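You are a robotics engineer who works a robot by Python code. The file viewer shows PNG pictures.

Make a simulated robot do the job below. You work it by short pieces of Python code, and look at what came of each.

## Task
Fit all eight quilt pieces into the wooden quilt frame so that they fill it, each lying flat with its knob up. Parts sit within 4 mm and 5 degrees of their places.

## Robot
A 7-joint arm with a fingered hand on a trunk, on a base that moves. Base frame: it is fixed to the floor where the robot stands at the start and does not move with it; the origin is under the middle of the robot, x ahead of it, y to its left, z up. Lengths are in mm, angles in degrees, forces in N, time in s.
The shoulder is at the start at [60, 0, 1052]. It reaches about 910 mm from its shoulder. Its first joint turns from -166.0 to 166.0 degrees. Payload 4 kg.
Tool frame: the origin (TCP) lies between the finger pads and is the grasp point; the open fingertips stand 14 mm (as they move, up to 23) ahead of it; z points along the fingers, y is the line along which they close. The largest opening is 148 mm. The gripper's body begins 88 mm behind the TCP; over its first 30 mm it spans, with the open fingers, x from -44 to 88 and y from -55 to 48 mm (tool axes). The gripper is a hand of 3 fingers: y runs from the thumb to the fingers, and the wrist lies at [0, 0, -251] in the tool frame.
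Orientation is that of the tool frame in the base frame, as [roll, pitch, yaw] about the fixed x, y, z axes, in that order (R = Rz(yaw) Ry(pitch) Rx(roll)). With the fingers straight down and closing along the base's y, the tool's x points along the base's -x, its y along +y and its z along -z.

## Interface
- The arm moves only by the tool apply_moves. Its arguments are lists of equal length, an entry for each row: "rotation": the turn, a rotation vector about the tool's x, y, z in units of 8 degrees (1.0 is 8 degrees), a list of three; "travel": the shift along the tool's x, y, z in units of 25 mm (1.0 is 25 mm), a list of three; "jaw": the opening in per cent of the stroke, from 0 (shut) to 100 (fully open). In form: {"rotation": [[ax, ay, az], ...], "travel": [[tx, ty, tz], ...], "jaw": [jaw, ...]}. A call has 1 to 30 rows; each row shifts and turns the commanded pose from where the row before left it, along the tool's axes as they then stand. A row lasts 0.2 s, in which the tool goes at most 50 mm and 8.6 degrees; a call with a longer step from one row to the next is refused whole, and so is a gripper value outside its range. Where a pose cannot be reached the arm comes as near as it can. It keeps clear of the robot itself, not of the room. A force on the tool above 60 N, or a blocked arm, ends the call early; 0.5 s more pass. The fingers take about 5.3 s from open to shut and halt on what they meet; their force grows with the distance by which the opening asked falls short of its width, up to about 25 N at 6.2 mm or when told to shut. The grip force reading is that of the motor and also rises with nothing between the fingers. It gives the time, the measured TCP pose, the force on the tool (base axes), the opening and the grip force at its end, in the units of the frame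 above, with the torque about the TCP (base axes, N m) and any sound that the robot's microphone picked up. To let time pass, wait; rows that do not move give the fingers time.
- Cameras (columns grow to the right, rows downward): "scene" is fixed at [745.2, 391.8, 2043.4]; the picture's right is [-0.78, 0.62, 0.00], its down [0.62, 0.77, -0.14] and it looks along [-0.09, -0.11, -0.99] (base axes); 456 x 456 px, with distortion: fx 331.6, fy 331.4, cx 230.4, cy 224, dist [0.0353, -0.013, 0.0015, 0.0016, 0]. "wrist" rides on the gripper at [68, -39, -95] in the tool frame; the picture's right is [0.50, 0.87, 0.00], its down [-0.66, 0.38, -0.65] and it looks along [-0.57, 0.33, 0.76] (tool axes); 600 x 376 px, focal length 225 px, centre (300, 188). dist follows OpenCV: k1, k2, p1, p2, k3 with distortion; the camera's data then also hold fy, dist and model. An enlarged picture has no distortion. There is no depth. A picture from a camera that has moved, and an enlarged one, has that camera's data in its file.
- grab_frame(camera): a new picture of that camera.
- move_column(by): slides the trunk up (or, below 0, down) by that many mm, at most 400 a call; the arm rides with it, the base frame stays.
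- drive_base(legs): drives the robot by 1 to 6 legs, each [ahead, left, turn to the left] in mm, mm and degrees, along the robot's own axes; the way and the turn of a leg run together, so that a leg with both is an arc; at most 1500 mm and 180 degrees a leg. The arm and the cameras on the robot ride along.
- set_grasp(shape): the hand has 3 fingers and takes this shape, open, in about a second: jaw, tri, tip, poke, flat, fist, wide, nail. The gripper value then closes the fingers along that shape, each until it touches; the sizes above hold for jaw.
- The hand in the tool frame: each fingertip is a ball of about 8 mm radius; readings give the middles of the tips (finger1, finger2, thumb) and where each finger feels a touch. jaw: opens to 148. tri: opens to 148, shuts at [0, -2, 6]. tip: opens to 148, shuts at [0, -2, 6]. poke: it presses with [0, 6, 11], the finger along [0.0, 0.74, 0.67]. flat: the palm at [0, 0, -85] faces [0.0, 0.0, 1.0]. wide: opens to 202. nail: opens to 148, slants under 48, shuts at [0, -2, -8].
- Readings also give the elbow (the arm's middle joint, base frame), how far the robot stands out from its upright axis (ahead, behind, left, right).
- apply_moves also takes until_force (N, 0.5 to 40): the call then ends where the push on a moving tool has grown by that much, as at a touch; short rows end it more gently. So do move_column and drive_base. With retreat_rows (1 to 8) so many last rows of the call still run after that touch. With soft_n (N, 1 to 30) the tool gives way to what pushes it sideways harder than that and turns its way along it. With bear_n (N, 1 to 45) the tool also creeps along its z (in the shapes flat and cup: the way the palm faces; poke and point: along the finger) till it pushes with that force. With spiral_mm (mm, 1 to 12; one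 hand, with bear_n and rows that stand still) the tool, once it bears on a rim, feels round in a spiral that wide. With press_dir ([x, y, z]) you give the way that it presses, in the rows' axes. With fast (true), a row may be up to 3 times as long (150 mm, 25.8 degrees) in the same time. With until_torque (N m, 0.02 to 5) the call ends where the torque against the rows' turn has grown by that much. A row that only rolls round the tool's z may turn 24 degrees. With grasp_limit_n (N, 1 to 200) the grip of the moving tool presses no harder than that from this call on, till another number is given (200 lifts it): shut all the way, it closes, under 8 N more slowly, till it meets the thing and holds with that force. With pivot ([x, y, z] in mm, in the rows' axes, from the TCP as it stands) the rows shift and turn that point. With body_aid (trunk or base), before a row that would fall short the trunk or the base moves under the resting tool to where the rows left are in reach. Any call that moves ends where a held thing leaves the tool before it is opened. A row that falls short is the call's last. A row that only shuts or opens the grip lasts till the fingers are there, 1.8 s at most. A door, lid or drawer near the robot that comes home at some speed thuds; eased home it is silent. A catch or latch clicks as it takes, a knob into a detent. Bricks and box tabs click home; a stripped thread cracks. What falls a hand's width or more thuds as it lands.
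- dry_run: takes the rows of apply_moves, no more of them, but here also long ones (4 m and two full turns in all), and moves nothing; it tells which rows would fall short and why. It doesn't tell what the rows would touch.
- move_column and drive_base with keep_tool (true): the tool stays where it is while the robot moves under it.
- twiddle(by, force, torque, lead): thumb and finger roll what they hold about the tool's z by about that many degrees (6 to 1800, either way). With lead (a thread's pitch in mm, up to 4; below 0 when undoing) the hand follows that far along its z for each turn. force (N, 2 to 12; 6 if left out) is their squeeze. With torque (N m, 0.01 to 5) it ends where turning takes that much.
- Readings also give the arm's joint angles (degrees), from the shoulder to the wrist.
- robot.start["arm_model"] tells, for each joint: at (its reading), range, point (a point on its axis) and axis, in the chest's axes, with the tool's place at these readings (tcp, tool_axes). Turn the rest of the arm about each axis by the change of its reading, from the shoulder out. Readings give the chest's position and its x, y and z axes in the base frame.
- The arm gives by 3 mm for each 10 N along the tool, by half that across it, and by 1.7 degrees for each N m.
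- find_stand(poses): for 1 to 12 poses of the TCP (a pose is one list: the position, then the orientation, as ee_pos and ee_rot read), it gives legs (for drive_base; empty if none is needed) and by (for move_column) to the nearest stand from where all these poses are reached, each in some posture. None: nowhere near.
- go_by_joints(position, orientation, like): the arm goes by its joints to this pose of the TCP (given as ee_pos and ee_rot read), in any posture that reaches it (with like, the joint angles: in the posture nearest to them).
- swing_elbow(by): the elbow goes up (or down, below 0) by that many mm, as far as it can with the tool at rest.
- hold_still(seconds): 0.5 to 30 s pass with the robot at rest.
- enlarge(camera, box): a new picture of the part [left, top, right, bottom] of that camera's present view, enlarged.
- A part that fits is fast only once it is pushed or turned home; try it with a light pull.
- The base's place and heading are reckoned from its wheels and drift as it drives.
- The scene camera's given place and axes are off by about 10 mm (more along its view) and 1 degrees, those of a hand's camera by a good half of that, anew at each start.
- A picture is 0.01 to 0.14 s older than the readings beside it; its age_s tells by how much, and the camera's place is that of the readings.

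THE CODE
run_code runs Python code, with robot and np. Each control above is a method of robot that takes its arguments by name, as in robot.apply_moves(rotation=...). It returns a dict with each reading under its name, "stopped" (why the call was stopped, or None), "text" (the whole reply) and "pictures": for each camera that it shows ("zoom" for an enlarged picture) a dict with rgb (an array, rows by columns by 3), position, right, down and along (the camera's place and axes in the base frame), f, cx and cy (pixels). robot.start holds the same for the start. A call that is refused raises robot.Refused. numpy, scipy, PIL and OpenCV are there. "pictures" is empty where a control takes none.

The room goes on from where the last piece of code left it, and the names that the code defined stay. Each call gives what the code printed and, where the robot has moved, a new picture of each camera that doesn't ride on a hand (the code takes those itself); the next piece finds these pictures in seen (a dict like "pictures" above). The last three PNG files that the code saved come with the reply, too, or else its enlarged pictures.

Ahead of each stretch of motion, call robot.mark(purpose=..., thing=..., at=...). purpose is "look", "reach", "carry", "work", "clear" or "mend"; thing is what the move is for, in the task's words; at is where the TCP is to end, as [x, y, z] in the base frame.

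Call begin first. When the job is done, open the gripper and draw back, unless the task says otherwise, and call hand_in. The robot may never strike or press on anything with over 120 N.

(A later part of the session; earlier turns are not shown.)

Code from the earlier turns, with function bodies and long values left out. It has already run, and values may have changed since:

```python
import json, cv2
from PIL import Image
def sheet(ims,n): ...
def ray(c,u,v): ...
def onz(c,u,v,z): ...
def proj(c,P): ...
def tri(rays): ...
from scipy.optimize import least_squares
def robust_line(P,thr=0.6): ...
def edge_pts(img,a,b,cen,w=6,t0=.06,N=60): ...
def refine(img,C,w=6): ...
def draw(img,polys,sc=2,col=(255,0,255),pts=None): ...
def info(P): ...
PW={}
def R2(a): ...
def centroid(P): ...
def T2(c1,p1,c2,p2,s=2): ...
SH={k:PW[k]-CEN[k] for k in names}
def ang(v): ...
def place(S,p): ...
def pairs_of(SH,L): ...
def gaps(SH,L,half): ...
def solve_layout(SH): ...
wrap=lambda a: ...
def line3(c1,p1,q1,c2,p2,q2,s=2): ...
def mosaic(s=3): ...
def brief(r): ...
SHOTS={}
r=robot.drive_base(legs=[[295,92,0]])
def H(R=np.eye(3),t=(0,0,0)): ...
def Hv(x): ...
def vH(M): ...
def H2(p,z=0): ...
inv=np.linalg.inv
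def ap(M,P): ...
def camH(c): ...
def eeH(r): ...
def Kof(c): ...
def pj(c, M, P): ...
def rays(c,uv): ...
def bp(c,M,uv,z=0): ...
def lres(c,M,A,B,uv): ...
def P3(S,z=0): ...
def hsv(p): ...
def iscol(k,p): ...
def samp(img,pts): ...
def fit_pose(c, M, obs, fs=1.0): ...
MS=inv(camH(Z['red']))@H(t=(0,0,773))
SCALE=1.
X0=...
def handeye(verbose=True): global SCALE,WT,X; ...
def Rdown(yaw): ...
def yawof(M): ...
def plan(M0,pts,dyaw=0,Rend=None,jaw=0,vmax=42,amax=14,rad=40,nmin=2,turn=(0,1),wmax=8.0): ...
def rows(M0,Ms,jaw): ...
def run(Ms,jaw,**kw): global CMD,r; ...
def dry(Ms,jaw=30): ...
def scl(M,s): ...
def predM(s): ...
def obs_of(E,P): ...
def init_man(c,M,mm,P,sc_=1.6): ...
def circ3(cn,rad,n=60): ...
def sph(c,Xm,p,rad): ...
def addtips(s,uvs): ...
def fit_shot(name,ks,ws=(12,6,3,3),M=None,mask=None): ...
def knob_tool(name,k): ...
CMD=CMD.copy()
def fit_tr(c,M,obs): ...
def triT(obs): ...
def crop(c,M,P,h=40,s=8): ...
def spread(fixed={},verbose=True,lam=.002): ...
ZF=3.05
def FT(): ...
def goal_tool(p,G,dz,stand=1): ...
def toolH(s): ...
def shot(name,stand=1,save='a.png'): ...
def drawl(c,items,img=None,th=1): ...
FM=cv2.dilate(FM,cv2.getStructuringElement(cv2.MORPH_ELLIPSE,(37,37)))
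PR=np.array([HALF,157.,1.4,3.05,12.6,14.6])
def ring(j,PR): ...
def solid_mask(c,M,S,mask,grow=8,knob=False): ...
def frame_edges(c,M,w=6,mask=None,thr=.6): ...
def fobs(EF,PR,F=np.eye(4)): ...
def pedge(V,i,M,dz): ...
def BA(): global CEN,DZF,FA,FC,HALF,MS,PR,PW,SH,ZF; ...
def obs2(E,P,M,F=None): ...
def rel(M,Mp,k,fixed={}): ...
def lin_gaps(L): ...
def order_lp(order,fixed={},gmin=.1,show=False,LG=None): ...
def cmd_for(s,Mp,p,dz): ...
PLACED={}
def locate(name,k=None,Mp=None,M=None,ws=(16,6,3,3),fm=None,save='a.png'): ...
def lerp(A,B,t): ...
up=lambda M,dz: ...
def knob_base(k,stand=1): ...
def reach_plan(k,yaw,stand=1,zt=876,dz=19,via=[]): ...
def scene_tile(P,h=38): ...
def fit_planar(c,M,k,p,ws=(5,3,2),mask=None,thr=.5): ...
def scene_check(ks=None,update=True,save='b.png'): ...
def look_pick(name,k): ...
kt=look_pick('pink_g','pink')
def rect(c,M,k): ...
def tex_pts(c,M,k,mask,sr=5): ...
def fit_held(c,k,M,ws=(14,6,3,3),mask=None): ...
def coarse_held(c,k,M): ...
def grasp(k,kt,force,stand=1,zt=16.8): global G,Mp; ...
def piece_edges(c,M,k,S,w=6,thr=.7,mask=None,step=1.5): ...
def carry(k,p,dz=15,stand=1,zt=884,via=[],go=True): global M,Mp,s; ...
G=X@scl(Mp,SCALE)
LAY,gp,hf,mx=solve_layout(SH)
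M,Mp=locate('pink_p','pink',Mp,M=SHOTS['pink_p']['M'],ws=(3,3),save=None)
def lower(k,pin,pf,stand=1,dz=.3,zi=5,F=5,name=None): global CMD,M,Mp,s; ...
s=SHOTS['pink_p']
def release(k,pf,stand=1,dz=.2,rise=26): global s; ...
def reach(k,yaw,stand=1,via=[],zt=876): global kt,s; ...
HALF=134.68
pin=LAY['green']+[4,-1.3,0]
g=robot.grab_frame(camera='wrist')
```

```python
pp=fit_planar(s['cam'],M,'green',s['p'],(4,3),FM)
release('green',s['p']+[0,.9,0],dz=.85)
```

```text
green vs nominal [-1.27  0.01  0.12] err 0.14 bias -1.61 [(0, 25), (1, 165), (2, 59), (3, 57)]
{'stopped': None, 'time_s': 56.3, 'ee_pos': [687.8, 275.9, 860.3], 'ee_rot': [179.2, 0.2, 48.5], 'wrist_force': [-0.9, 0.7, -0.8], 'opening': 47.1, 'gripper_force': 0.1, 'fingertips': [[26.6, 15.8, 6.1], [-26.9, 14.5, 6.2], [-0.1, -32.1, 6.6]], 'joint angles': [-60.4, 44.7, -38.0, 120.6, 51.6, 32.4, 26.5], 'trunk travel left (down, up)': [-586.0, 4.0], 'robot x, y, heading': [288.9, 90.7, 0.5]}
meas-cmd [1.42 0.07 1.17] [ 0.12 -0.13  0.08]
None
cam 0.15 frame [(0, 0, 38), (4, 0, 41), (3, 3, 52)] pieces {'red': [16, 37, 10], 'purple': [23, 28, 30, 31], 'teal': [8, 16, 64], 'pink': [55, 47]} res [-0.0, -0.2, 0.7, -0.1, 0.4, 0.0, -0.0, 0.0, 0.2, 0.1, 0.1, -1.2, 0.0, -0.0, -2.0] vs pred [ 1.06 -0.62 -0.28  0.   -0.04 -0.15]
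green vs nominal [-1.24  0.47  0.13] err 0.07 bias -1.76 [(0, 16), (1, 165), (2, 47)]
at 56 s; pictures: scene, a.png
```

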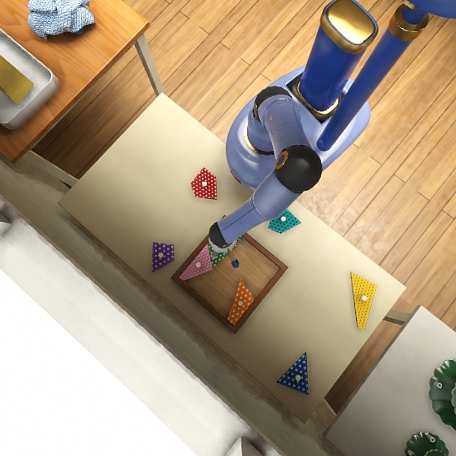

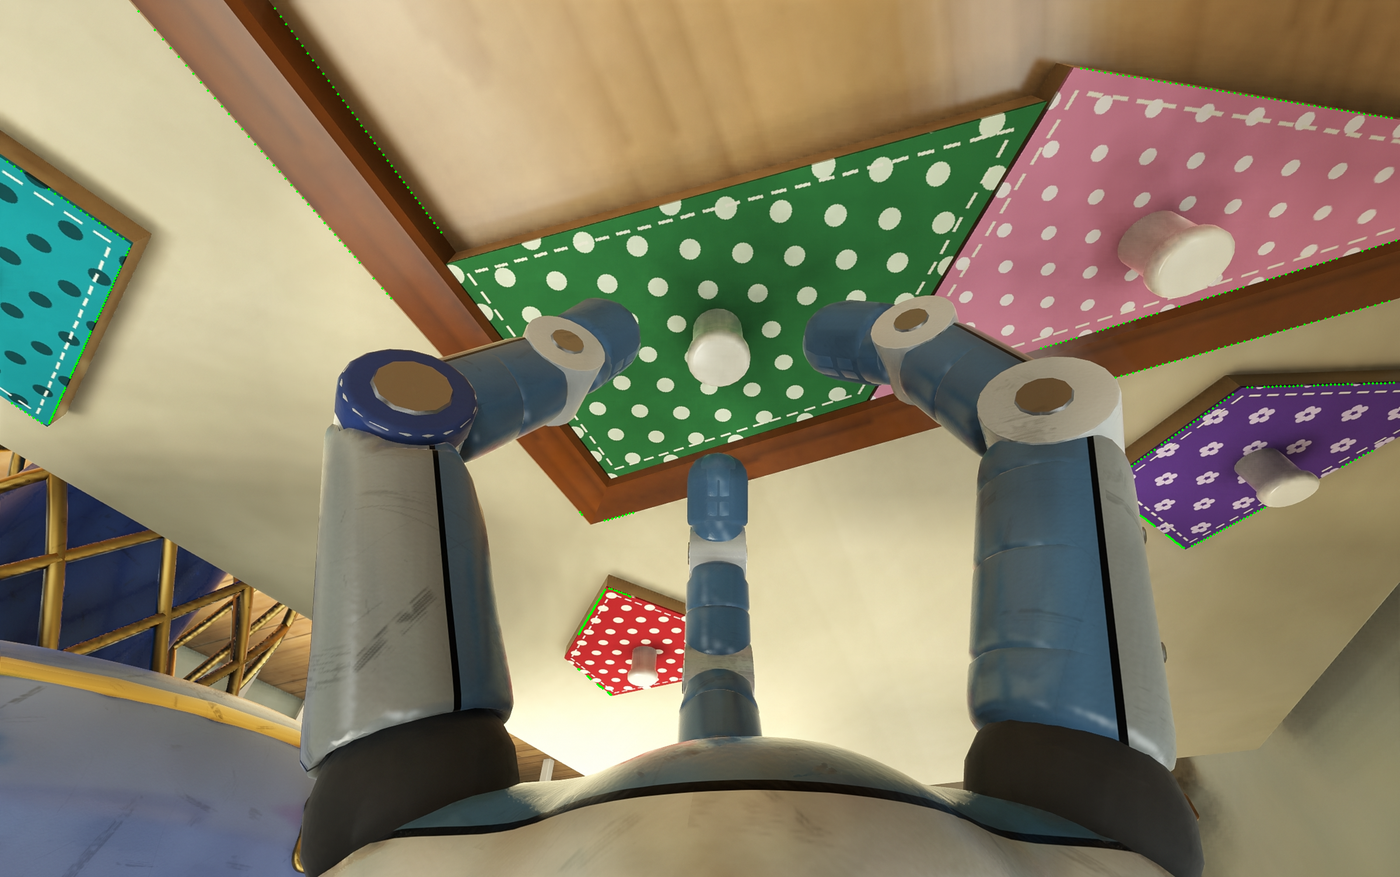

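```python
handeye(False);reach('purple',125);scene_check()
```

```text
[892.  166.2 827.4] 77 15
{'stopped': None, 'time_s': 59.5, 'ee_pos': [891.6, 168.9, 828.3], 'ee_rot': [-179.9, 0.1, 124.8], 'wrist_force': [0.9, 0.7, -1.0], 'opening': 37.0, 'gripper_force': 0.0, 'fingertips': [[23.3, 13.9, 5.6], [-23.9, 13.6, 6.0], [0.4, -26.6, 6.3]], 'joint angles': [-21.4, 61.3, -22.4, 78.6, 27.7, 45.6, -44.3], 'trunk travel left (down, up)': [-586.0, 4.0], 'robot x, y, heading': [288.9, 90.7, 0.5]}
meas-cmd [-0.43  2.71  0.92] [-0.14  0.02 -0.2 ]
None
purple 0.17 [(0, 30), (1, 56), (2, 54), (3, 61)] knob in tool [-2.39 -1.02 19.58]
orange vs nominal [ 0.23 -1.03  0.32] err 0.06 bias -0.09 [(0, 144), (1, 88), (2, 110), (3, 27)]
pink vs nominal [-1.06 -0.55  0.1 ] err 0.08 bias -0.07 [(0, 120), (1, 21), (2, 165), (3, 103)]
green vs nominal [-1.14  0.3   0.1 ] err 0.09 bias 0.04 [(0, 57), (1, 153), (2, 88), (3, 96)]
{'green-pink': [1.2, 1.3], 'green-0': [0.9, 0.7], 'orange-1': [1.2, 0.4], 'orange-2': [0.4, 0.2], 'pink-2': [0.6, 0.6], 'pink-3': [0.2, -0.0], 'green-3': [0.2, -0.1]}
frame res [(4, 0, 0.0), (4, 1, 0.1), (4, 2, 0.1), (4, 3, 0.1)]
at 60 s; pictures: scene, a.png, b.png
```

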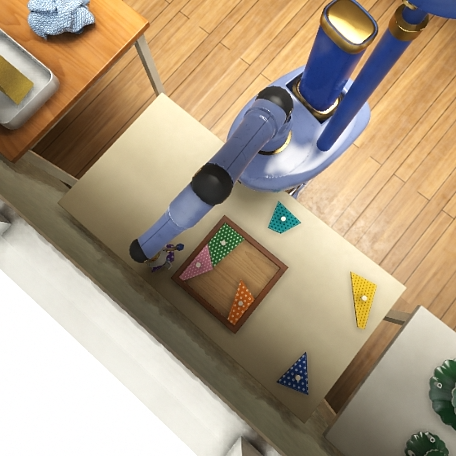

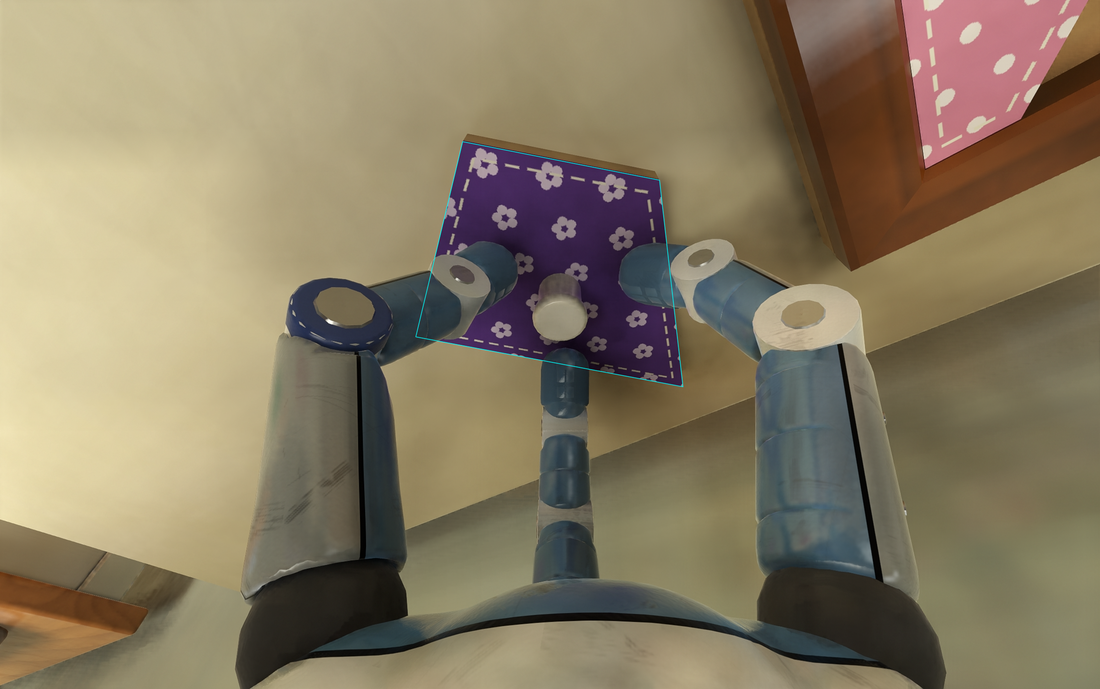

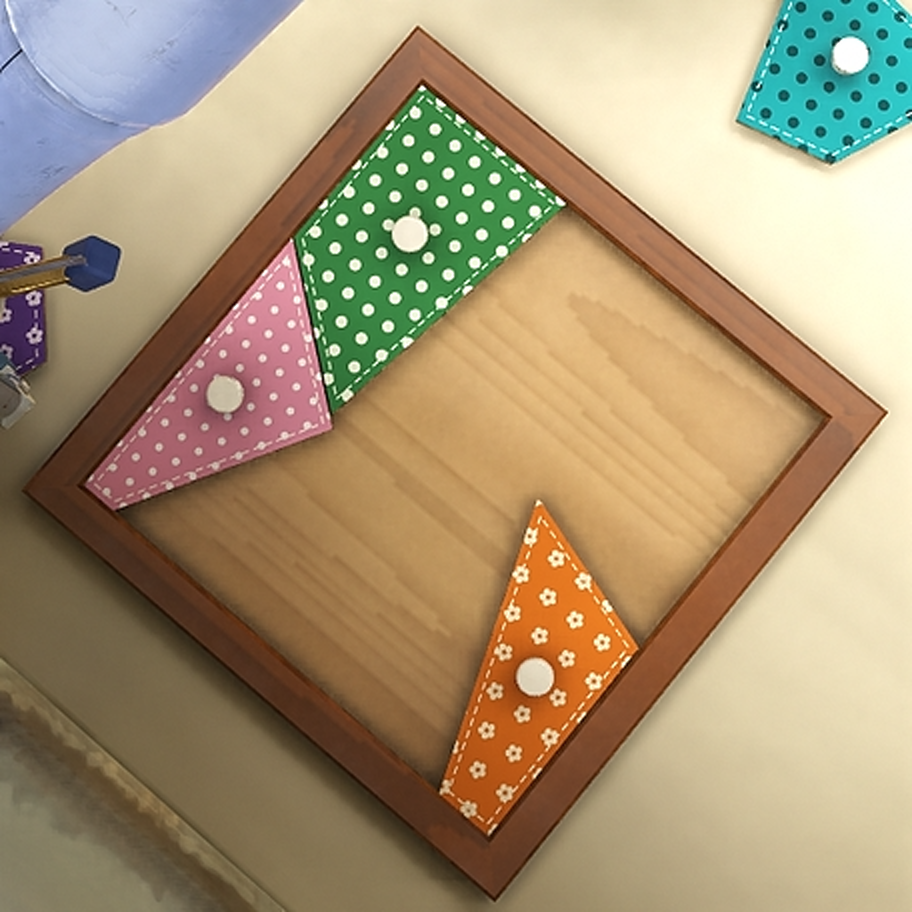

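```python
for nm,ks_ in (('green_u',['green','pink']),('pink_u',['pink']),('orange_u',['orange'])):
    s_=SHOTS[nm];c=s_['cam']
    for k in ks_:
        E=piece_edges(c,s_['M']@FT()@H2(PLACED[k],ZF+8.8),k,SH[k],4,mask=cv2.dilate(FM,np.ones((3,41),np.uint8)),step=.8);V=P3(SH[k])
        f=lambda x:np.concatenate([lres(c,s_['M']@FT()@H2(PLACED[k]+x[1:],ZF+x[0]),V[i],V[(i+1)%len(V)],uv)-.12 for i,uv in E]+[x[1:]*20])
        r_=least_squares(f,[8.8,0,0,0],loss='soft_l1',f_scale=.5);print(nm,k,r_.x.round(2),[(i,len(u)) for i,u in E])
robot.mark(purpose='reach',thing='purple quilt piece',at=up(CMD,-2)[:3,3].tolist())
grasp('purple',kt,6)
assert r['gripper_force']>4 and np.abs(G[:2,3]).max()<3 and np.abs(np.degrees(G[:2,2])).max()<4
fin,ins=order_lp('purple teal yellow blue red'.split(),PLACED,show=True)
pin=LAY['purple']+[5,1.8,0];print({a_:np.round(v,1).tolist() for a_,v in gaps(SH,{**PLACED,'purple':pin},HALF).items() if 'purple' in a_})
carry('purple',pin)
```

```text
green_u green [9.15 0.42 0.02 0.01] [(0, 20), (1, 166), (2, 47), (3, 26)]
green_u pink [ 8.99  0.14  0.16 -0.02] [(0, 102), (2, 98), (3, 59)]
pink_u pink [ 8.16  0.01  0.15 -0.03] [(0, 90), (3, 80)]
orange_u orange [ 9.34 -0.28 -0.04  0.02] [(0, 158), (1, 46), (3, 11)]
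{'stopped': None, 'time_s': 61.3, 'ee_pos': [891.2, 166.3, 826.6], 'ee_rot': [-179.9, 0.2, 124.8], 'wrist_force': [-0.5, -1.0, -0.8], 'opening': 12.8, 'gripper_force': 6.0, 'fingertips': [[12.9, 6.7, 5.2], [-11.6, 7.1, 5.1], [-0.5, -12.0, 4.8]], 'joint angles': [-21.2, 61.5, -22.2, 78.8, 27.8, 45.2, -44.6], 'trunk travel left (down, up)': [-586.0, 4.0], 'robot x, y, heading': [288.9, 90.7, 0.5]}
meas-cmd [-1.02  2.16  2.  ] [-0.22 -0.03 -0.2 ]
[[7.5, 4.0, 4.5], [-6.4, 4.7, 5.1], [-0.7, -7.0, 4.4]]
coarse (3.0, 16.5)
purple edges [(0, 55, 0.2), (1, 80, 0.03), (2, 42, 0.11), (3, 51, 0.13)] tex 32 0.65
in hand [ 0.42  1.02 14.93] [-0.93  0.35] 122.87
{'purple': 2.0, 'teal': 2.0, 'yellow': 1.48, 'blue': 1.03, 'red': 1.49}
   purple final [-1.81 -0.92  0.15] insert [ 6.    6.   -0.15]
   teal final [ 1.17 -0.78 -0.02] insert [-6.    6.   -0.15]
   yellow final [-1.66  0.73  0.11] insert [-0.43 -0.44  0.11]
   blue final [ 0.51 -0.83  0.15] insert [-0.82  0.1   0.15]
   red final [-1.59 -0.86 -0.15] insert [-0.15  0.29  0.1 ]
{('pink', 'purple'): [4.8, 4.5], ('purple', 2): [3.0, 3.0]}
[830.6 349.6 849.6] -72.0
14 every row is in reach
fingertips at the last pose, as now bent (base frame): [[844.0, 356.0, 846.0], [829.0, 336.0, 847.0], [821.0, 357.0, 847.0]]
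{'stopped': None, 'time_s': 64.4, 'ee_pos': [831.8, 349.5, 852.0], 'ee_rot': [179.7, 0.9, 53.0], 'wrist_force': [-1.3, -0.3, -0.5], 'opening': 12.5, 'gripper_force': 6.6, 'fingertips': [[11.7, 7.4, 6.5], [-11.6, 7.1, 5.1], [-0.5, -12.0, 4.8]], 'joint angles': [-51.0, 63.6, -39.0, 79.0, 43.7, 53.7, 38.6], 'trunk travel left (down, up)': [-586.0, 4.0], 'robot x, y, heading': [288.9, 90.7, 0.5]}
meas-cmd [ 1.17 -0.09  2.45] [0.07 0.01 0.03]
purple edges [(0, 54, 0.2), (1, 80, 0.08), (2, 40, 0.05), (3, 53, 0.1)] tex 33 0.6
cam 0.35 frame [(0, 0, 42), (3, 0, 89), (4, 2, 53), (3, 3, 76)] pieces {'orange': [19, 14], 'pink': [54, 14], 'green': [35, 54]} res [0.5, -0.1, -0.1, 1.6, -0.1, -0.6, -1.2, -0.4, -3.4, 0.2] vs pred [ 1.04  0.05 -0.63  0.19 -0.21 -0.08]
purple vs nominal [5.45 1.05 0.29] bottom over floor [18.  16.6 15.2 15.2] tilt [ 0.04 -1.61]
{'pink-purple': [5.3, 5.6], 'purple-2': [2.4, 1.9]}
in hand [ 0.25  0.96 15.05] [0.1  1.19] 122.67
at 64 s; pictures: scene, a.png
```

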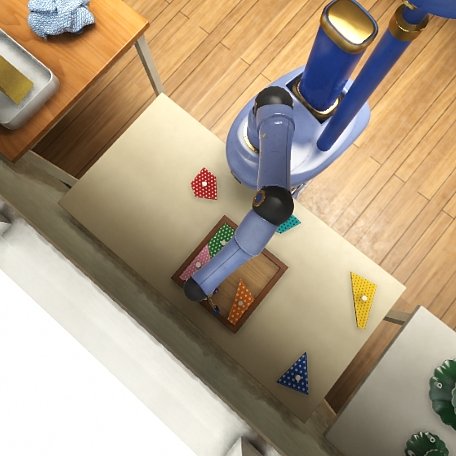

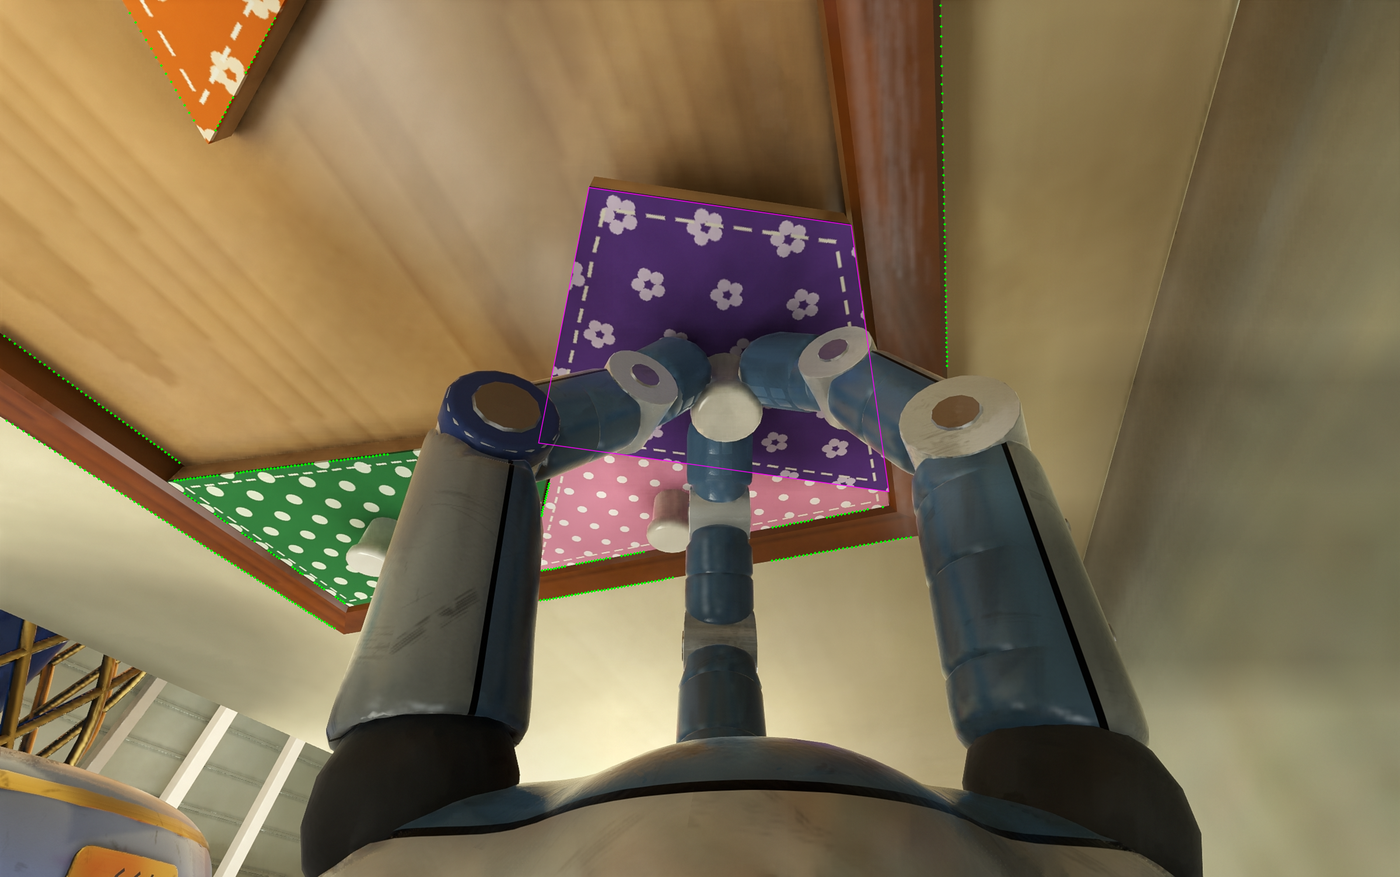

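```python
ZF=PR[3]+.85
M,Mp=locate('purple_p','purple',Mp,M=s['M'],ws=(4,3),save=None)
lower('purple',LAY['purple']+[2.5,1.2,.1],LAY['purple']+[-1.9,-.95,.12],dz=.5,F=4)
```

```text
purple edges [(0, 54, 0.2), (1, 80, 0.08), (2, 40, 0.05), (3, 53, 0.1)] tex 33 0.6
cam 0.21 frame [(0, 0, 41), (3, 0, 89), (0, 2, 20), (4, 2, 53), (3, 3, 76)] pieces {'orange': [20, 14], 'pink': [54, 14], 'green': [32, 53]} res [-0.1, 0.1, 1.0, -0.4, -0.1, -0.7, -0.8, -0.2, -0.4, -0.1, -0.7] vs pred [ 0.84 -0.25 -1.38  0.06 -0.05 -0.21]
purple vs nominal [5.55 1.32 0.43] bottom over floor [17.7 16.5 15.2 15.3] tilt [ 0.03 -1.42]
{'pink-purple': [5.2, 5.7], 'purple-2': [2.8, 2.0]}
in hand [ 0.25  0.96 15.05] [0.1  1.19] 122.67
{'stopped': None, 'time_s': 66.0, 'ee_pos': [835.1, 342.7, 835.4], 'ee_rot': [178.8, -0.1, 52.6], 'wrist_force': [-0.2, 1.8, 0.8], 'opening': 12.6, 'gripper_force': 5.9, 'fingertips': [[12.3, 6.9, 5.7], [-11.4, 7.1, 5.1], [-0.5, -12.0, 4.8]], 'joint angles': [-50.3, 64.5, -38.0, 80.4, 44.9, 50.0, 37.4], 'trunk travel left (down, up)': [-586.0, 4.0], 'robot x, y, heading': [288.9, 90.7, 0.5]}
meas-cmd [ 1.26 -0.16  1.56] [ 0.03  0.07 -0.05]
purple edges [(0, 54, 0.23), (1, 80, 0.06), (2, 41, 0.13), (3, 52, 0.14)] tex 33 0.65
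cam 0.28 frame [(0, 0, 24), (3, 0, 73), (0, 2, 15), (4, 2, 47), (3, 3, 75)] pieces {'orange': [14, 11], 'pink': [10, 45], 'green': [34, 59, 8]} res [-0.3, 0.2, 0.0, -0.1, 0.0, -0.6, -2.4, -0.4, -0.3, -0.2, -0.4, -0.0] vs pred [ 0.5   0.03 -0.95  0.03  0.   -0.12]
purple vs nominal [-2.06 -0.92  0.05] bottom over floor [ 0.1  0.1  0.  -0.1] tilt [-0.07 -0.04]
{'pink-purple': [0.0, -0.2], 'purple-2': [0.3, 0.2]}
in hand [ 0.36  0.82 14.99] [0.11 1.29] 122.61
at 66 s; pictures: scene, a.png
```

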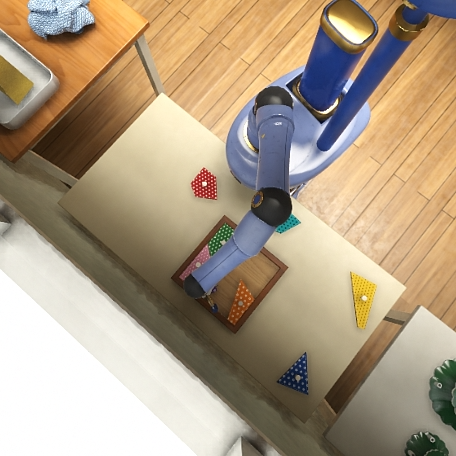

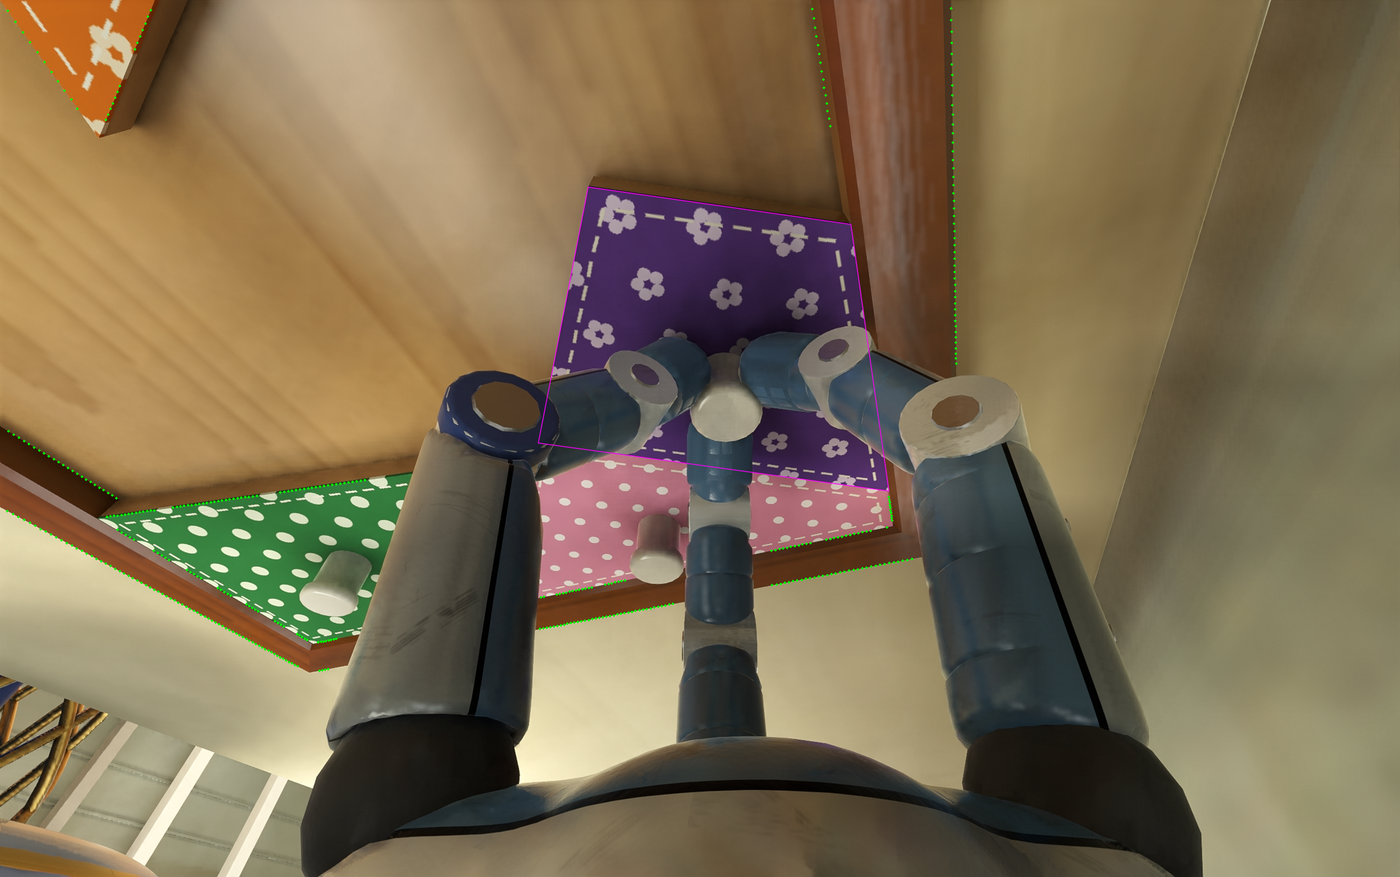

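```python
release('purple',s['p'],dz=0.1)
handeye(False)
g=robot.enlarge(camera='scene',box=[215,110,345,240])['pictures']['zoom']
MB=scl(MS,SCALE)@inv(WT[1]);kb=knob_base('teal');print(kb)
Image.fromarray(draw(g['rgb'],[pj(g,MB,circ3([kb[0],kb[1],920],rr)) for rr in (1,50,70,90)],2)).save('b.png')
Ms,p=reach_plan('teal',92);dry(Ms,26)
```

```text
{'stopped': None, 'time_s': 70.0, 'ee_pos': [832.9, 344.8, 861.1], 'ee_rot': [178.7, 0.0, 52.7], 'wrist_force': [0.4, 0.1, -0.5], 'opening': 48.3, 'gripper_force': 0.0, 'fingertips': [[26.7, 15.6, 6.8], [-28.0, 15.8, 5.6], [-0.4, -32.1, 5.7]], 'joint angles': [-51.3, 61.6, -39.2, 81.3, 43.3, 51.9, 38.3], 'trunk travel left (down, up)': [-586.0, 4.0], 'robot x, y, heading': [288.9, 90.7, 0.5]}
meas-cmd [-0.93  1.93  1.2 ] [-0.08  0.08  0.05]
None
cam 0.21 frame [(0, 0, 40), (3, 0, 76), (0, 2, 14), (4, 2, 41), (3, 3, 30)] pieces {'orange': [16, 11], 'pink': [22], 'green': [21, 37]} res [-0.1, 0.1, -0.1, -0.0, -0.2, -0.4, -0.7, -0.3, -0.2, -0.5] vs pred [ 1.27 -1.05 -0.67 -0.05 -0.09 -0.17]
purple vs nominal [-1.77 -1.04  0.09] err 0.09 bias 0.26 [(0, 40), (1, 70), (2, 29)]
[457.00012264 342.41837888 808.35971119]
[457.  342.4 827.4] 39 16
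16 every row is in reach
fingertips at the last pose, as now bent (base frame): [[472.0, 371.0, 823.0], [474.0, 316.0, 823.0], [425.0, 343.0, 823.0]]
at 70 s; pictures: scene, a.png, b.png
```

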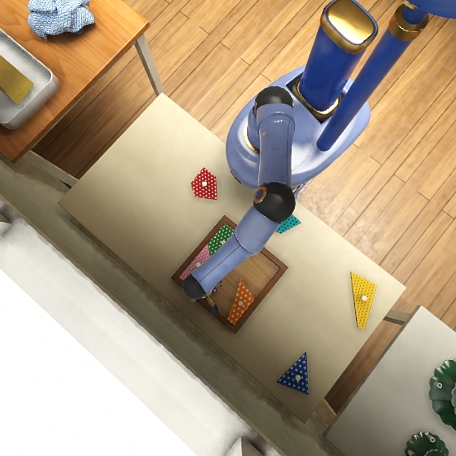

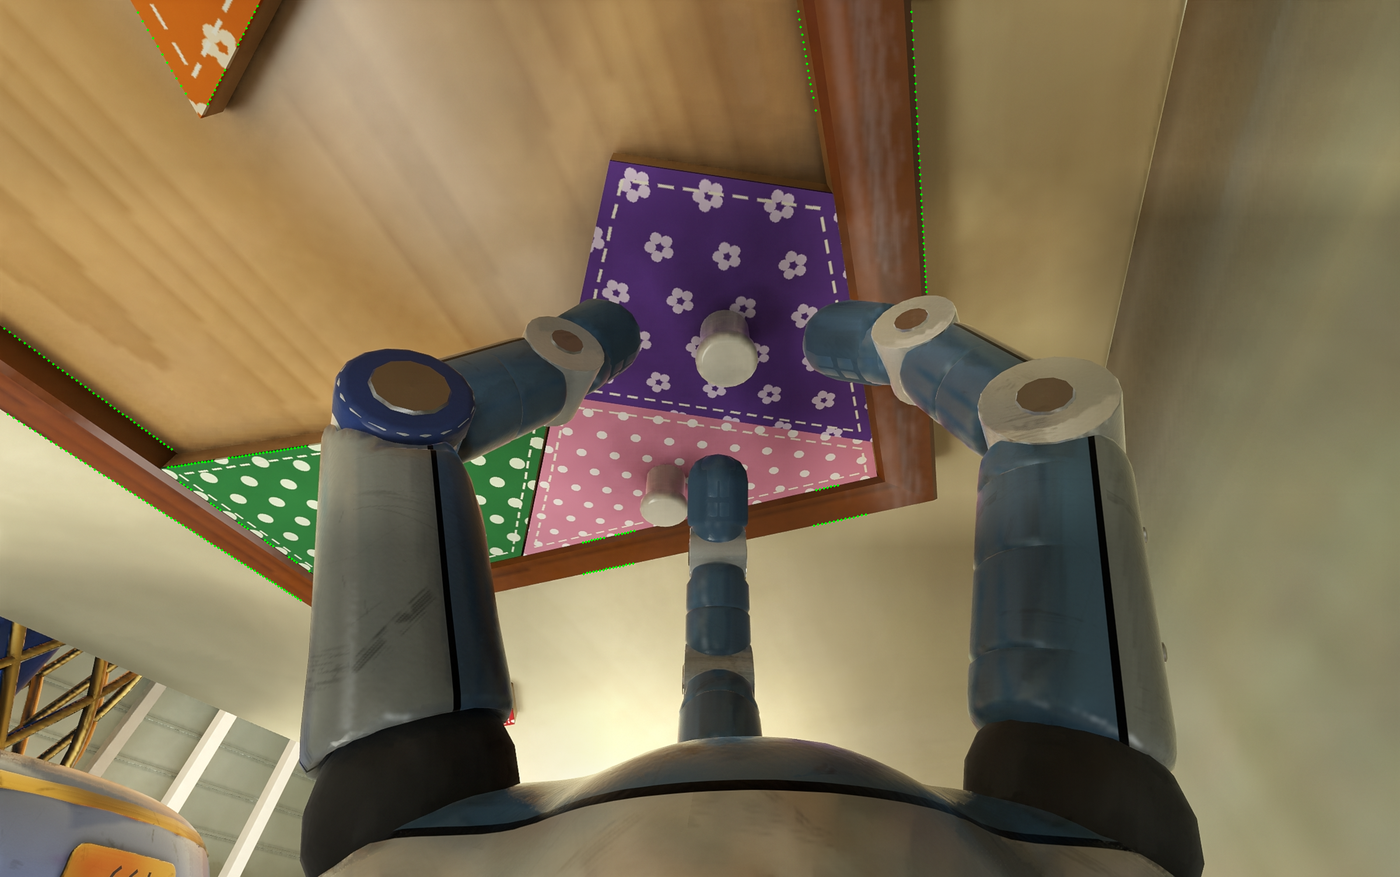

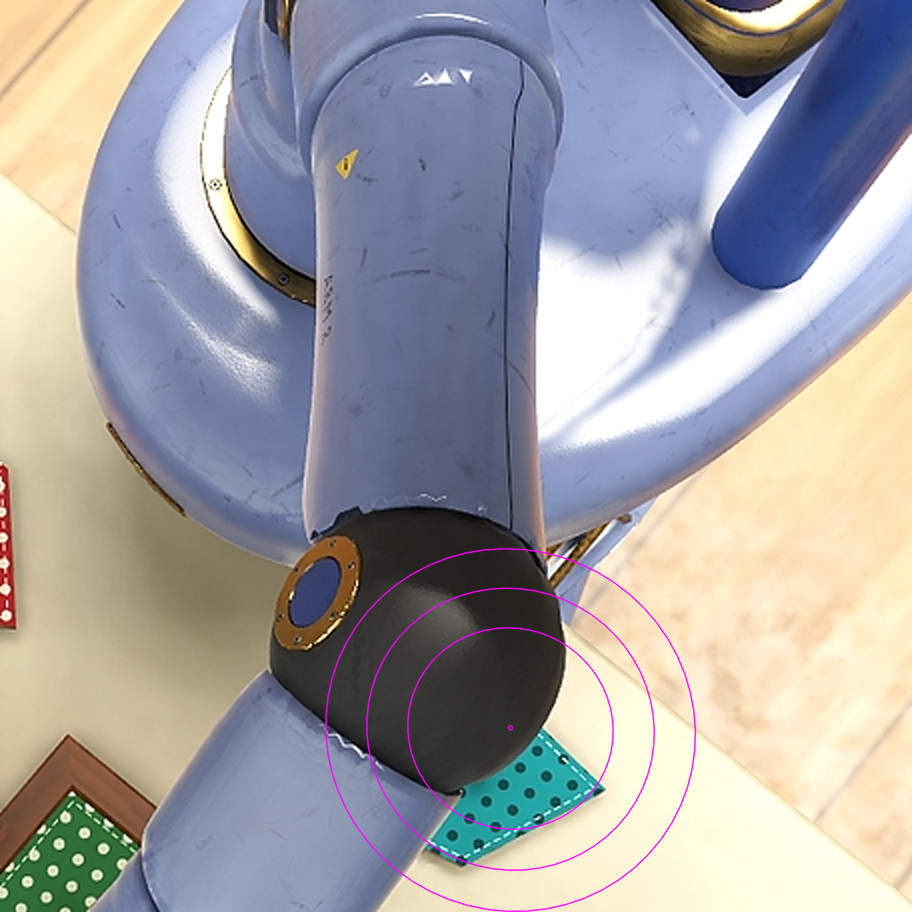

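```python
reach('teal',92);scene_check()
```

```text
[457.  342.4 827.4] 39 16
{'stopped': None, 'time_s': 73.5, 'ee_pos': [457.0, 343.8, 826.9], 'ee_rot': [179.8, 0.1, 91.9], 'wrist_force': [-0.6, 0.2, -0.2], 'opening': 37.6, 'gripper_force': 0.0, 'fingertips': [[23.0, 12.7, 5.5], [-22.7, 13.3, 6.8], [0.1, -27.2, 6.2]], 'joint angles': [-70.4, 36.3, -5.1, 141.7, 53.5, 3.5, 11.5], 'trunk travel left (down, up)': [-586.0, 4.0], 'robot x, y, heading': [288.9, 90.7, 0.5]}
meas-cmd [-0.    1.38 -0.46] [-0.09 -0.2  -0.1 ]
None
teal 0.13 [(0, 57), (1, 72), (2, 21), (3, 81)] knob in tool [ 0.49 -0.91 19.99]
orange vs nominal [ 0.16 -0.98  0.33] err 0.05 bias -0.06 [(0, 147), (1, 88), (2, 110), (3, 27)]
pink vs nominal [-1.13 -0.41  0.04] err 0.08 bias 0.05 [(0, 111), (1, 21), (2, 164), (3, 103)]
green vs nominal [-1.09  0.24  0.11] err 0.07 bias 0.11 [(0, 58), (1, 151), (2, 88), (3, 97)]
purple vs nominal [-2.26 -0.94  0.01] err 0.07 bias 0.19 [(0, 74), (1, 51), (2, 92), (3, 105)]
{'green-pink': [1.2, 1.1], 'pink-purple': [-0.0, -0.2], 'green-0': [1.0, 0.8], 'orange-1': [1.2, 0.5], 'orange-2': [0.4, 0.2], 'purple-2': [0.3, 0.2], 'pink-2': [0.7, 0.8], 'pink-3': [0.0, -0.0], 'green-3': [0.2, -0.1]}
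frame res [(4, 0, 0.0), (4, 1, 0.1), (4, 2, 0.0), (4, 3, 0.1)]
at 74 s; pictures: scene, a.png, b.png
```

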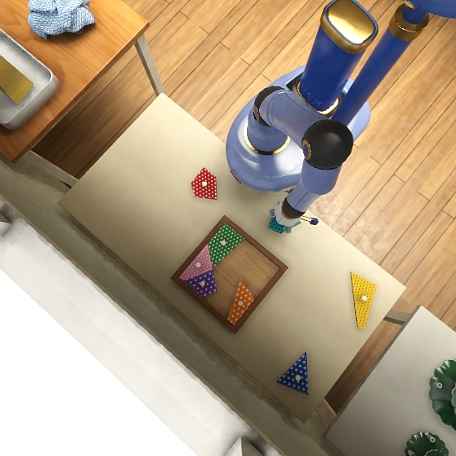

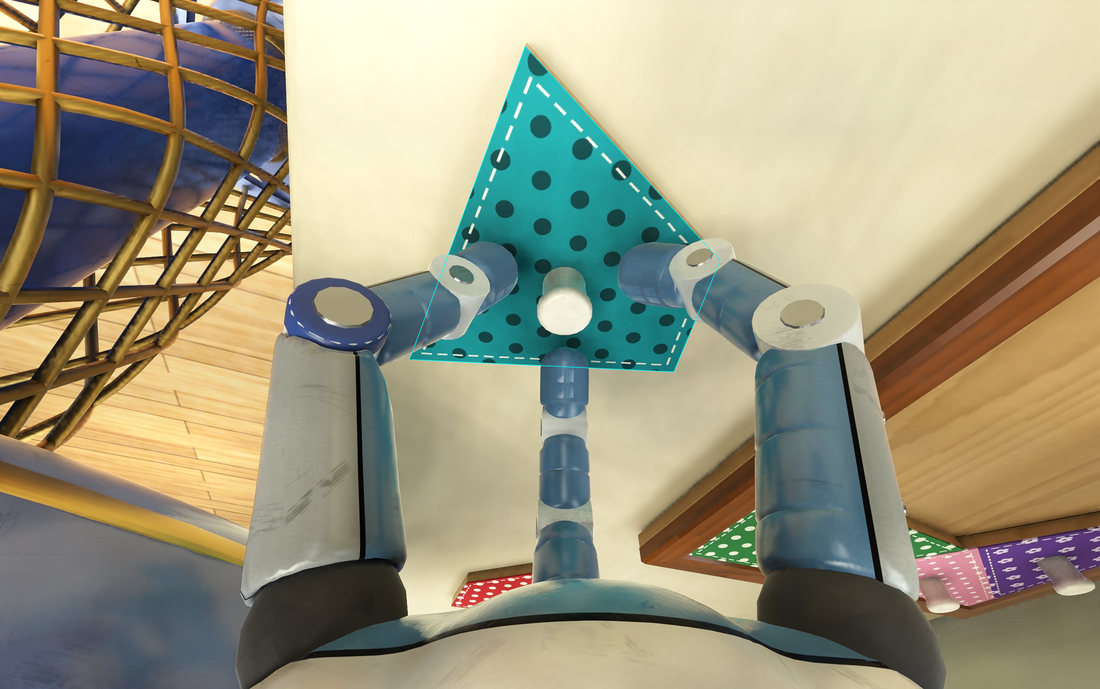

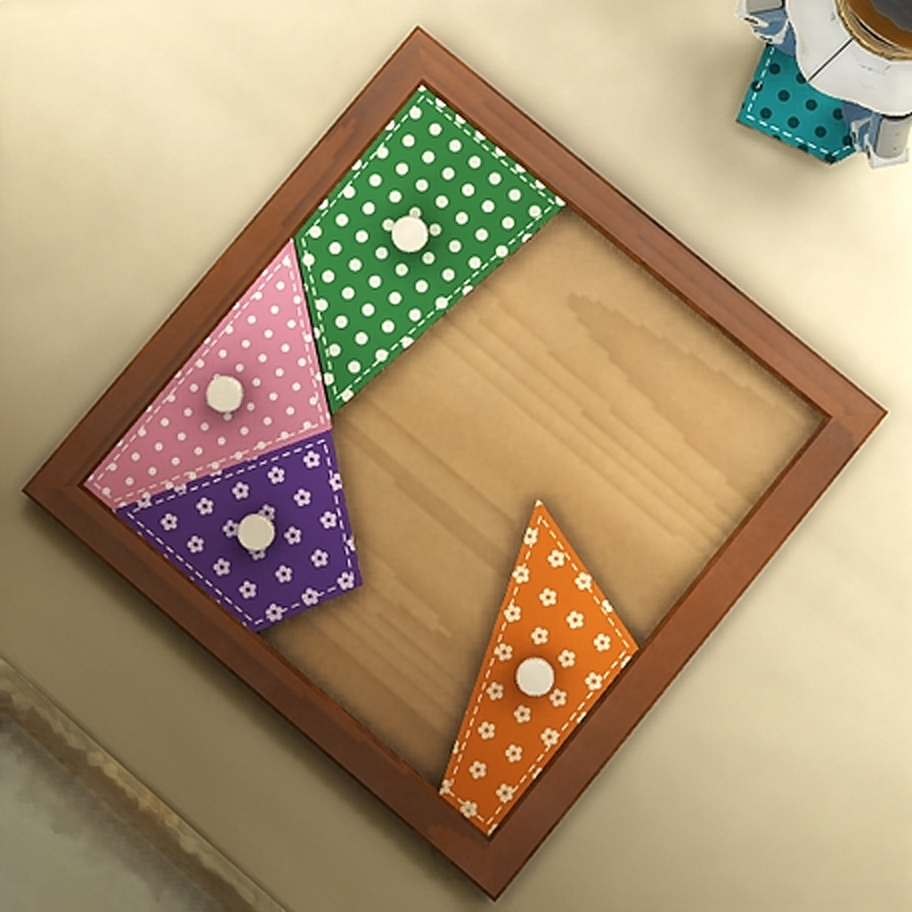

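```python
robot.mark(purpose='reach',thing='teal quilt piece',at=up(CMD,-3)[:3,3].tolist())
grasp('teal',kt,6)
assert r['gripper_force']>4 and np.abs(G[:2,3]).max()<3 and np.abs(np.degrees(G[:2,2])).max()<4
fin,ins=order_lp('teal yellow blue red'.split(),PLACED,show=True)
pin=LAY['teal']+[-2.2,3,0];print({a_:np.round(v,1).tolist() for a_,v in gaps(SH,{**PLACED,'teal':pin},HALF).items() if 'teal' in a_})
carry('teal',pin)
```

```text
{'stopped': None, 'time_s': 75.4, 'ee_pos': [456.0, 343.9, 824.8], 'ee_rot': [179.9, 0.1, 91.9], 'wrist_force': [0.2, -0.1, 0.9], 'opening': 12.6, 'gripper_force': 6.5, 'fingertips': [[12.2, 6.6, 4.0], [-13.2, 6.8, 5.4], [-0.1, -11.8, 5.1]], 'joint angles': [-69.5, 36.9, -3.9, 141.5, 53.6, 2.8, 11.4], 'trunk travel left (down, up)': [-586.0, 4.0], 'robot x, y, heading': [288.9, 90.7, 0.5]}
meas-cmd [-0.05  0.43  0.63] [-0.1 -0.1 -0.1]
[[7.1, 3.9, 3.9], [-8.7, 5.2, 4.5], [-0.2, -6.4, 4.4]]
coarse (-1.0, 15)
teal edges [(0, 80, 0.14), (1, 121, 0.13), (2, 15, 0.44), (3, 78, 0.09)] tex 45 0.41
in hand [-0.41  1.57 14.85] [-0.66  0.4 ] 92.48
{'teal': 2.0, 'yellow': 1.46, 'blue': 1.17, 'red': 1.44}
   teal final [ 1.17 -0.77 -0.02] insert [-6.    6.   -0.15]
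   yellow final [-1.59  0.78  0.11] insert [-0.4  -0.44  0.12]
   blue final [ 0.46 -0.83  0.15] insert [-1.08  0.24  0.15]
   red final [-1.52 -0.86 -0.15] insert [-0.12  0.38  0.11]
{('orange', 'teal'): [4.2, 3.6], ('teal', 1): [3.5, 3.4]}
[674.2 449.9 850.2] -84.1
16 every row is in reach
fingertips at the last pose, as now bent (base frame): [[687.0, 446.0, 847.0], [662.0, 442.0, 847.0], [673.0, 463.0, 847.0]]
{'stopped': None, 'time_s': 79.0, 'ee_pos': [675.4, 450.1, 851.5], 'ee_rot': [179.4, 0.7, 7.8], 'wrist_force': [-0.3, 1.3, -0.1], 'opening': 12.5, 'gripper_force': 6.0, 'fingertips': [[12.2, 6.6, 4.0], [-12.9, 7.5, 5.4], [-0.1, -11.8, 5.1]], 'joint angles': [-79.9, 61.3, -48.1, 96.0, 56.8, 51.5, 90.3], 'trunk travel left (down, up)': [-586.0, 4.0], 'robot x, y, heading': [288.9, 90.7, 0.5]}
meas-cmd [1.17 0.17 1.32] [-0.18 -0.01 -0.07]
teal edges [(0, 79, 0.16), (1, 121, 0.09), (2, 13, 0.4), (3, 85, 0.09)] tex 47 0.51
cam 0.21 frame [(0, 0, 69), (3, 0, 93), (0, 1, 57), (4, 1, 54), (3, 3, 63)] pieces {'red': [17], 'orange': [36, 50], 'pink': [17, 33, 56], 'green': [8, 46, 48, 26], 'purple': [39, 16]} res [-0.2, 0.0, -1.0, 0.4, -0.0, -0.2, -0.6, -0.1, 0.1, -0.4, 0.2, -0.3, -0.7, 0.2, 0.3, -0.1, 0.2] vs pred [ 1.98 -0.35 -0.21 -0.14 -0.14  0.11]
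teal vs nominal [-1.98  0.77  0.43] bottom over floor [16.9 15.2 15.1 15.7] tilt [-0.33 -0.79]
{'orange-teal': [1.9, 2.0], 'teal-1': [3.8, 2.8]}
in hand [-0.46  1.76 14.83] [-0.03  0.89] 91.87
at 79 s; pictures: scene, a.png
```

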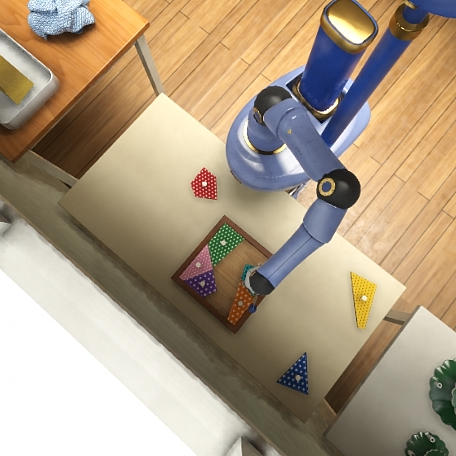

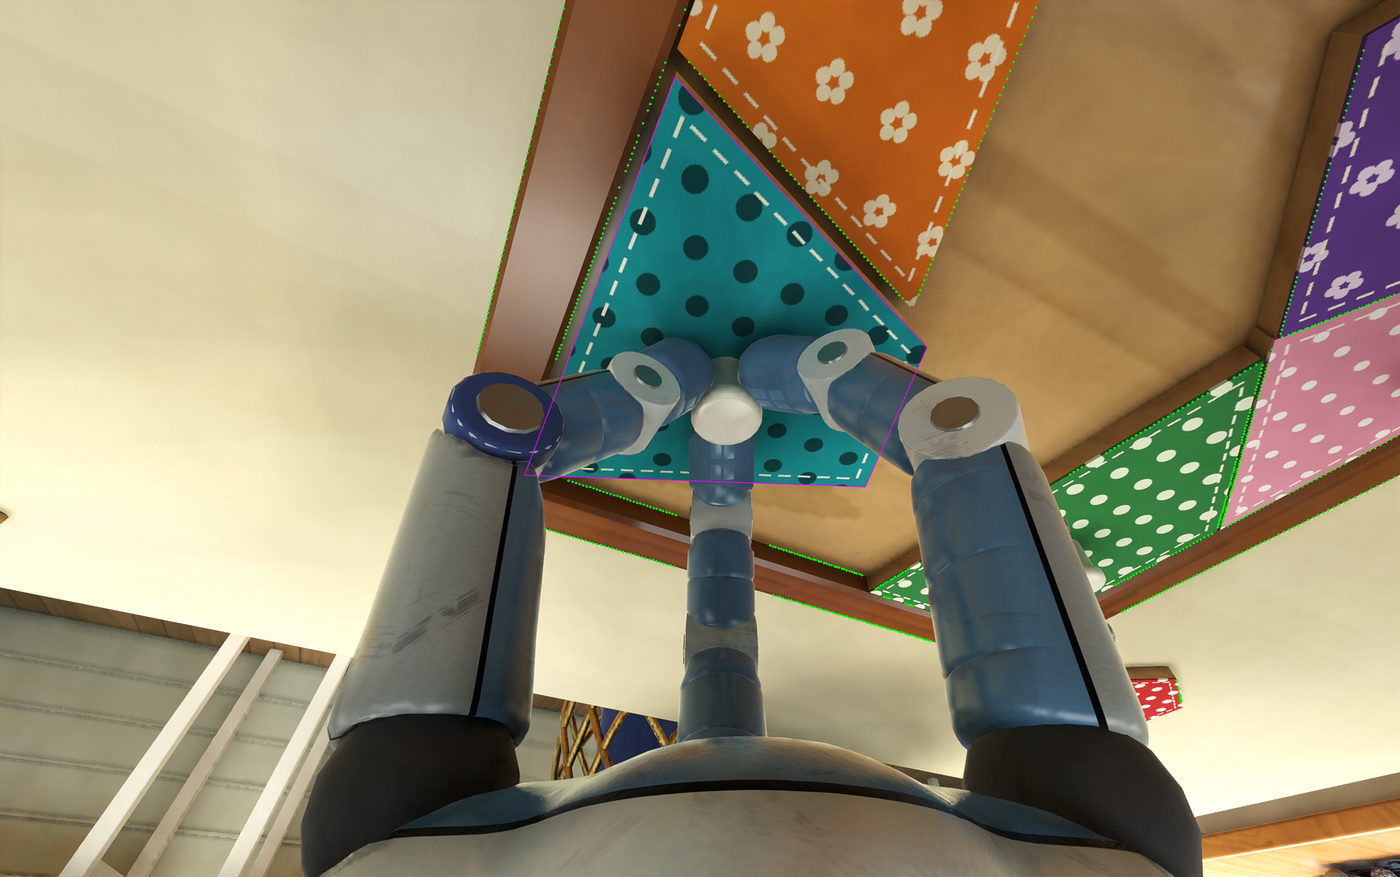

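```python
lower('teal',LAY['teal']+[-1.3,1.2,0],LAY['teal']+[1.15,-.75,0],dz=.5,zi=4,F=4)
```

```text
{'stopped': None, 'time_s': 80.6, 'ee_pos': [675.0, 453.7, 836.8], 'ee_rot': [179.3, 0.1, 7.3], 'wrist_force': [-0.6, -0.6, -0.9], 'opening': 12.5, 'gripper_force': 5.9, 'fingertips': [[12.2, 6.6, 4.0], [-12.9, 7.5, 5.4], [-0.1, -11.8, 5.1]], 'joint angles': [-79.8, 62.9, -46.9, 95.7, 58.0, 49.5, 90.6], 'trunk travel left (down, up)': [-586.0, 4.0], 'robot x, y, heading': [288.9, 90.7, 0.5]}
meas-cmd [0.1  0.4  1.91] [-0.03  0.23 -0.13]
teal edges [(0, 79, 0.12), (1, 122, 0.08), (2, 13, 0.29), (3, 83, 0.08)] tex 47 0.5
cam 0.13 frame [(0, 0, 76), (3, 0, 89), (4, 1, 47), (3, 3, 58)] pieces {'red': [13, 18, 8], 'orange': [37, 50], 'pink': [9, 25, 55], 'green': [47, 48, 25], 'purple': [27]} res [-0.1, 0.0, -0.0, -0.0, 0.5, -0.2, 3.4, -0.3, -0.1, -0.0, -0.4, 0.2, -0.8, 0.3, 0.2, -0.0] vs pred [ 0.62 -0.12 -0.09 -0.   -0.22  0.1 ]
teal vs nominal [1.12 0.82 0.  ] bottom over floor [0.4 0.9 0.4 0.1] tilt [-0.25  0.27]
{'orange-teal': [3.1, 2.5], 'teal-1': [0.2, 0.1]}
in hand [-0.4   1.7  14.67] [-0.41  0.95] 91.88
at 81 s; pictures: scene, a.png
```

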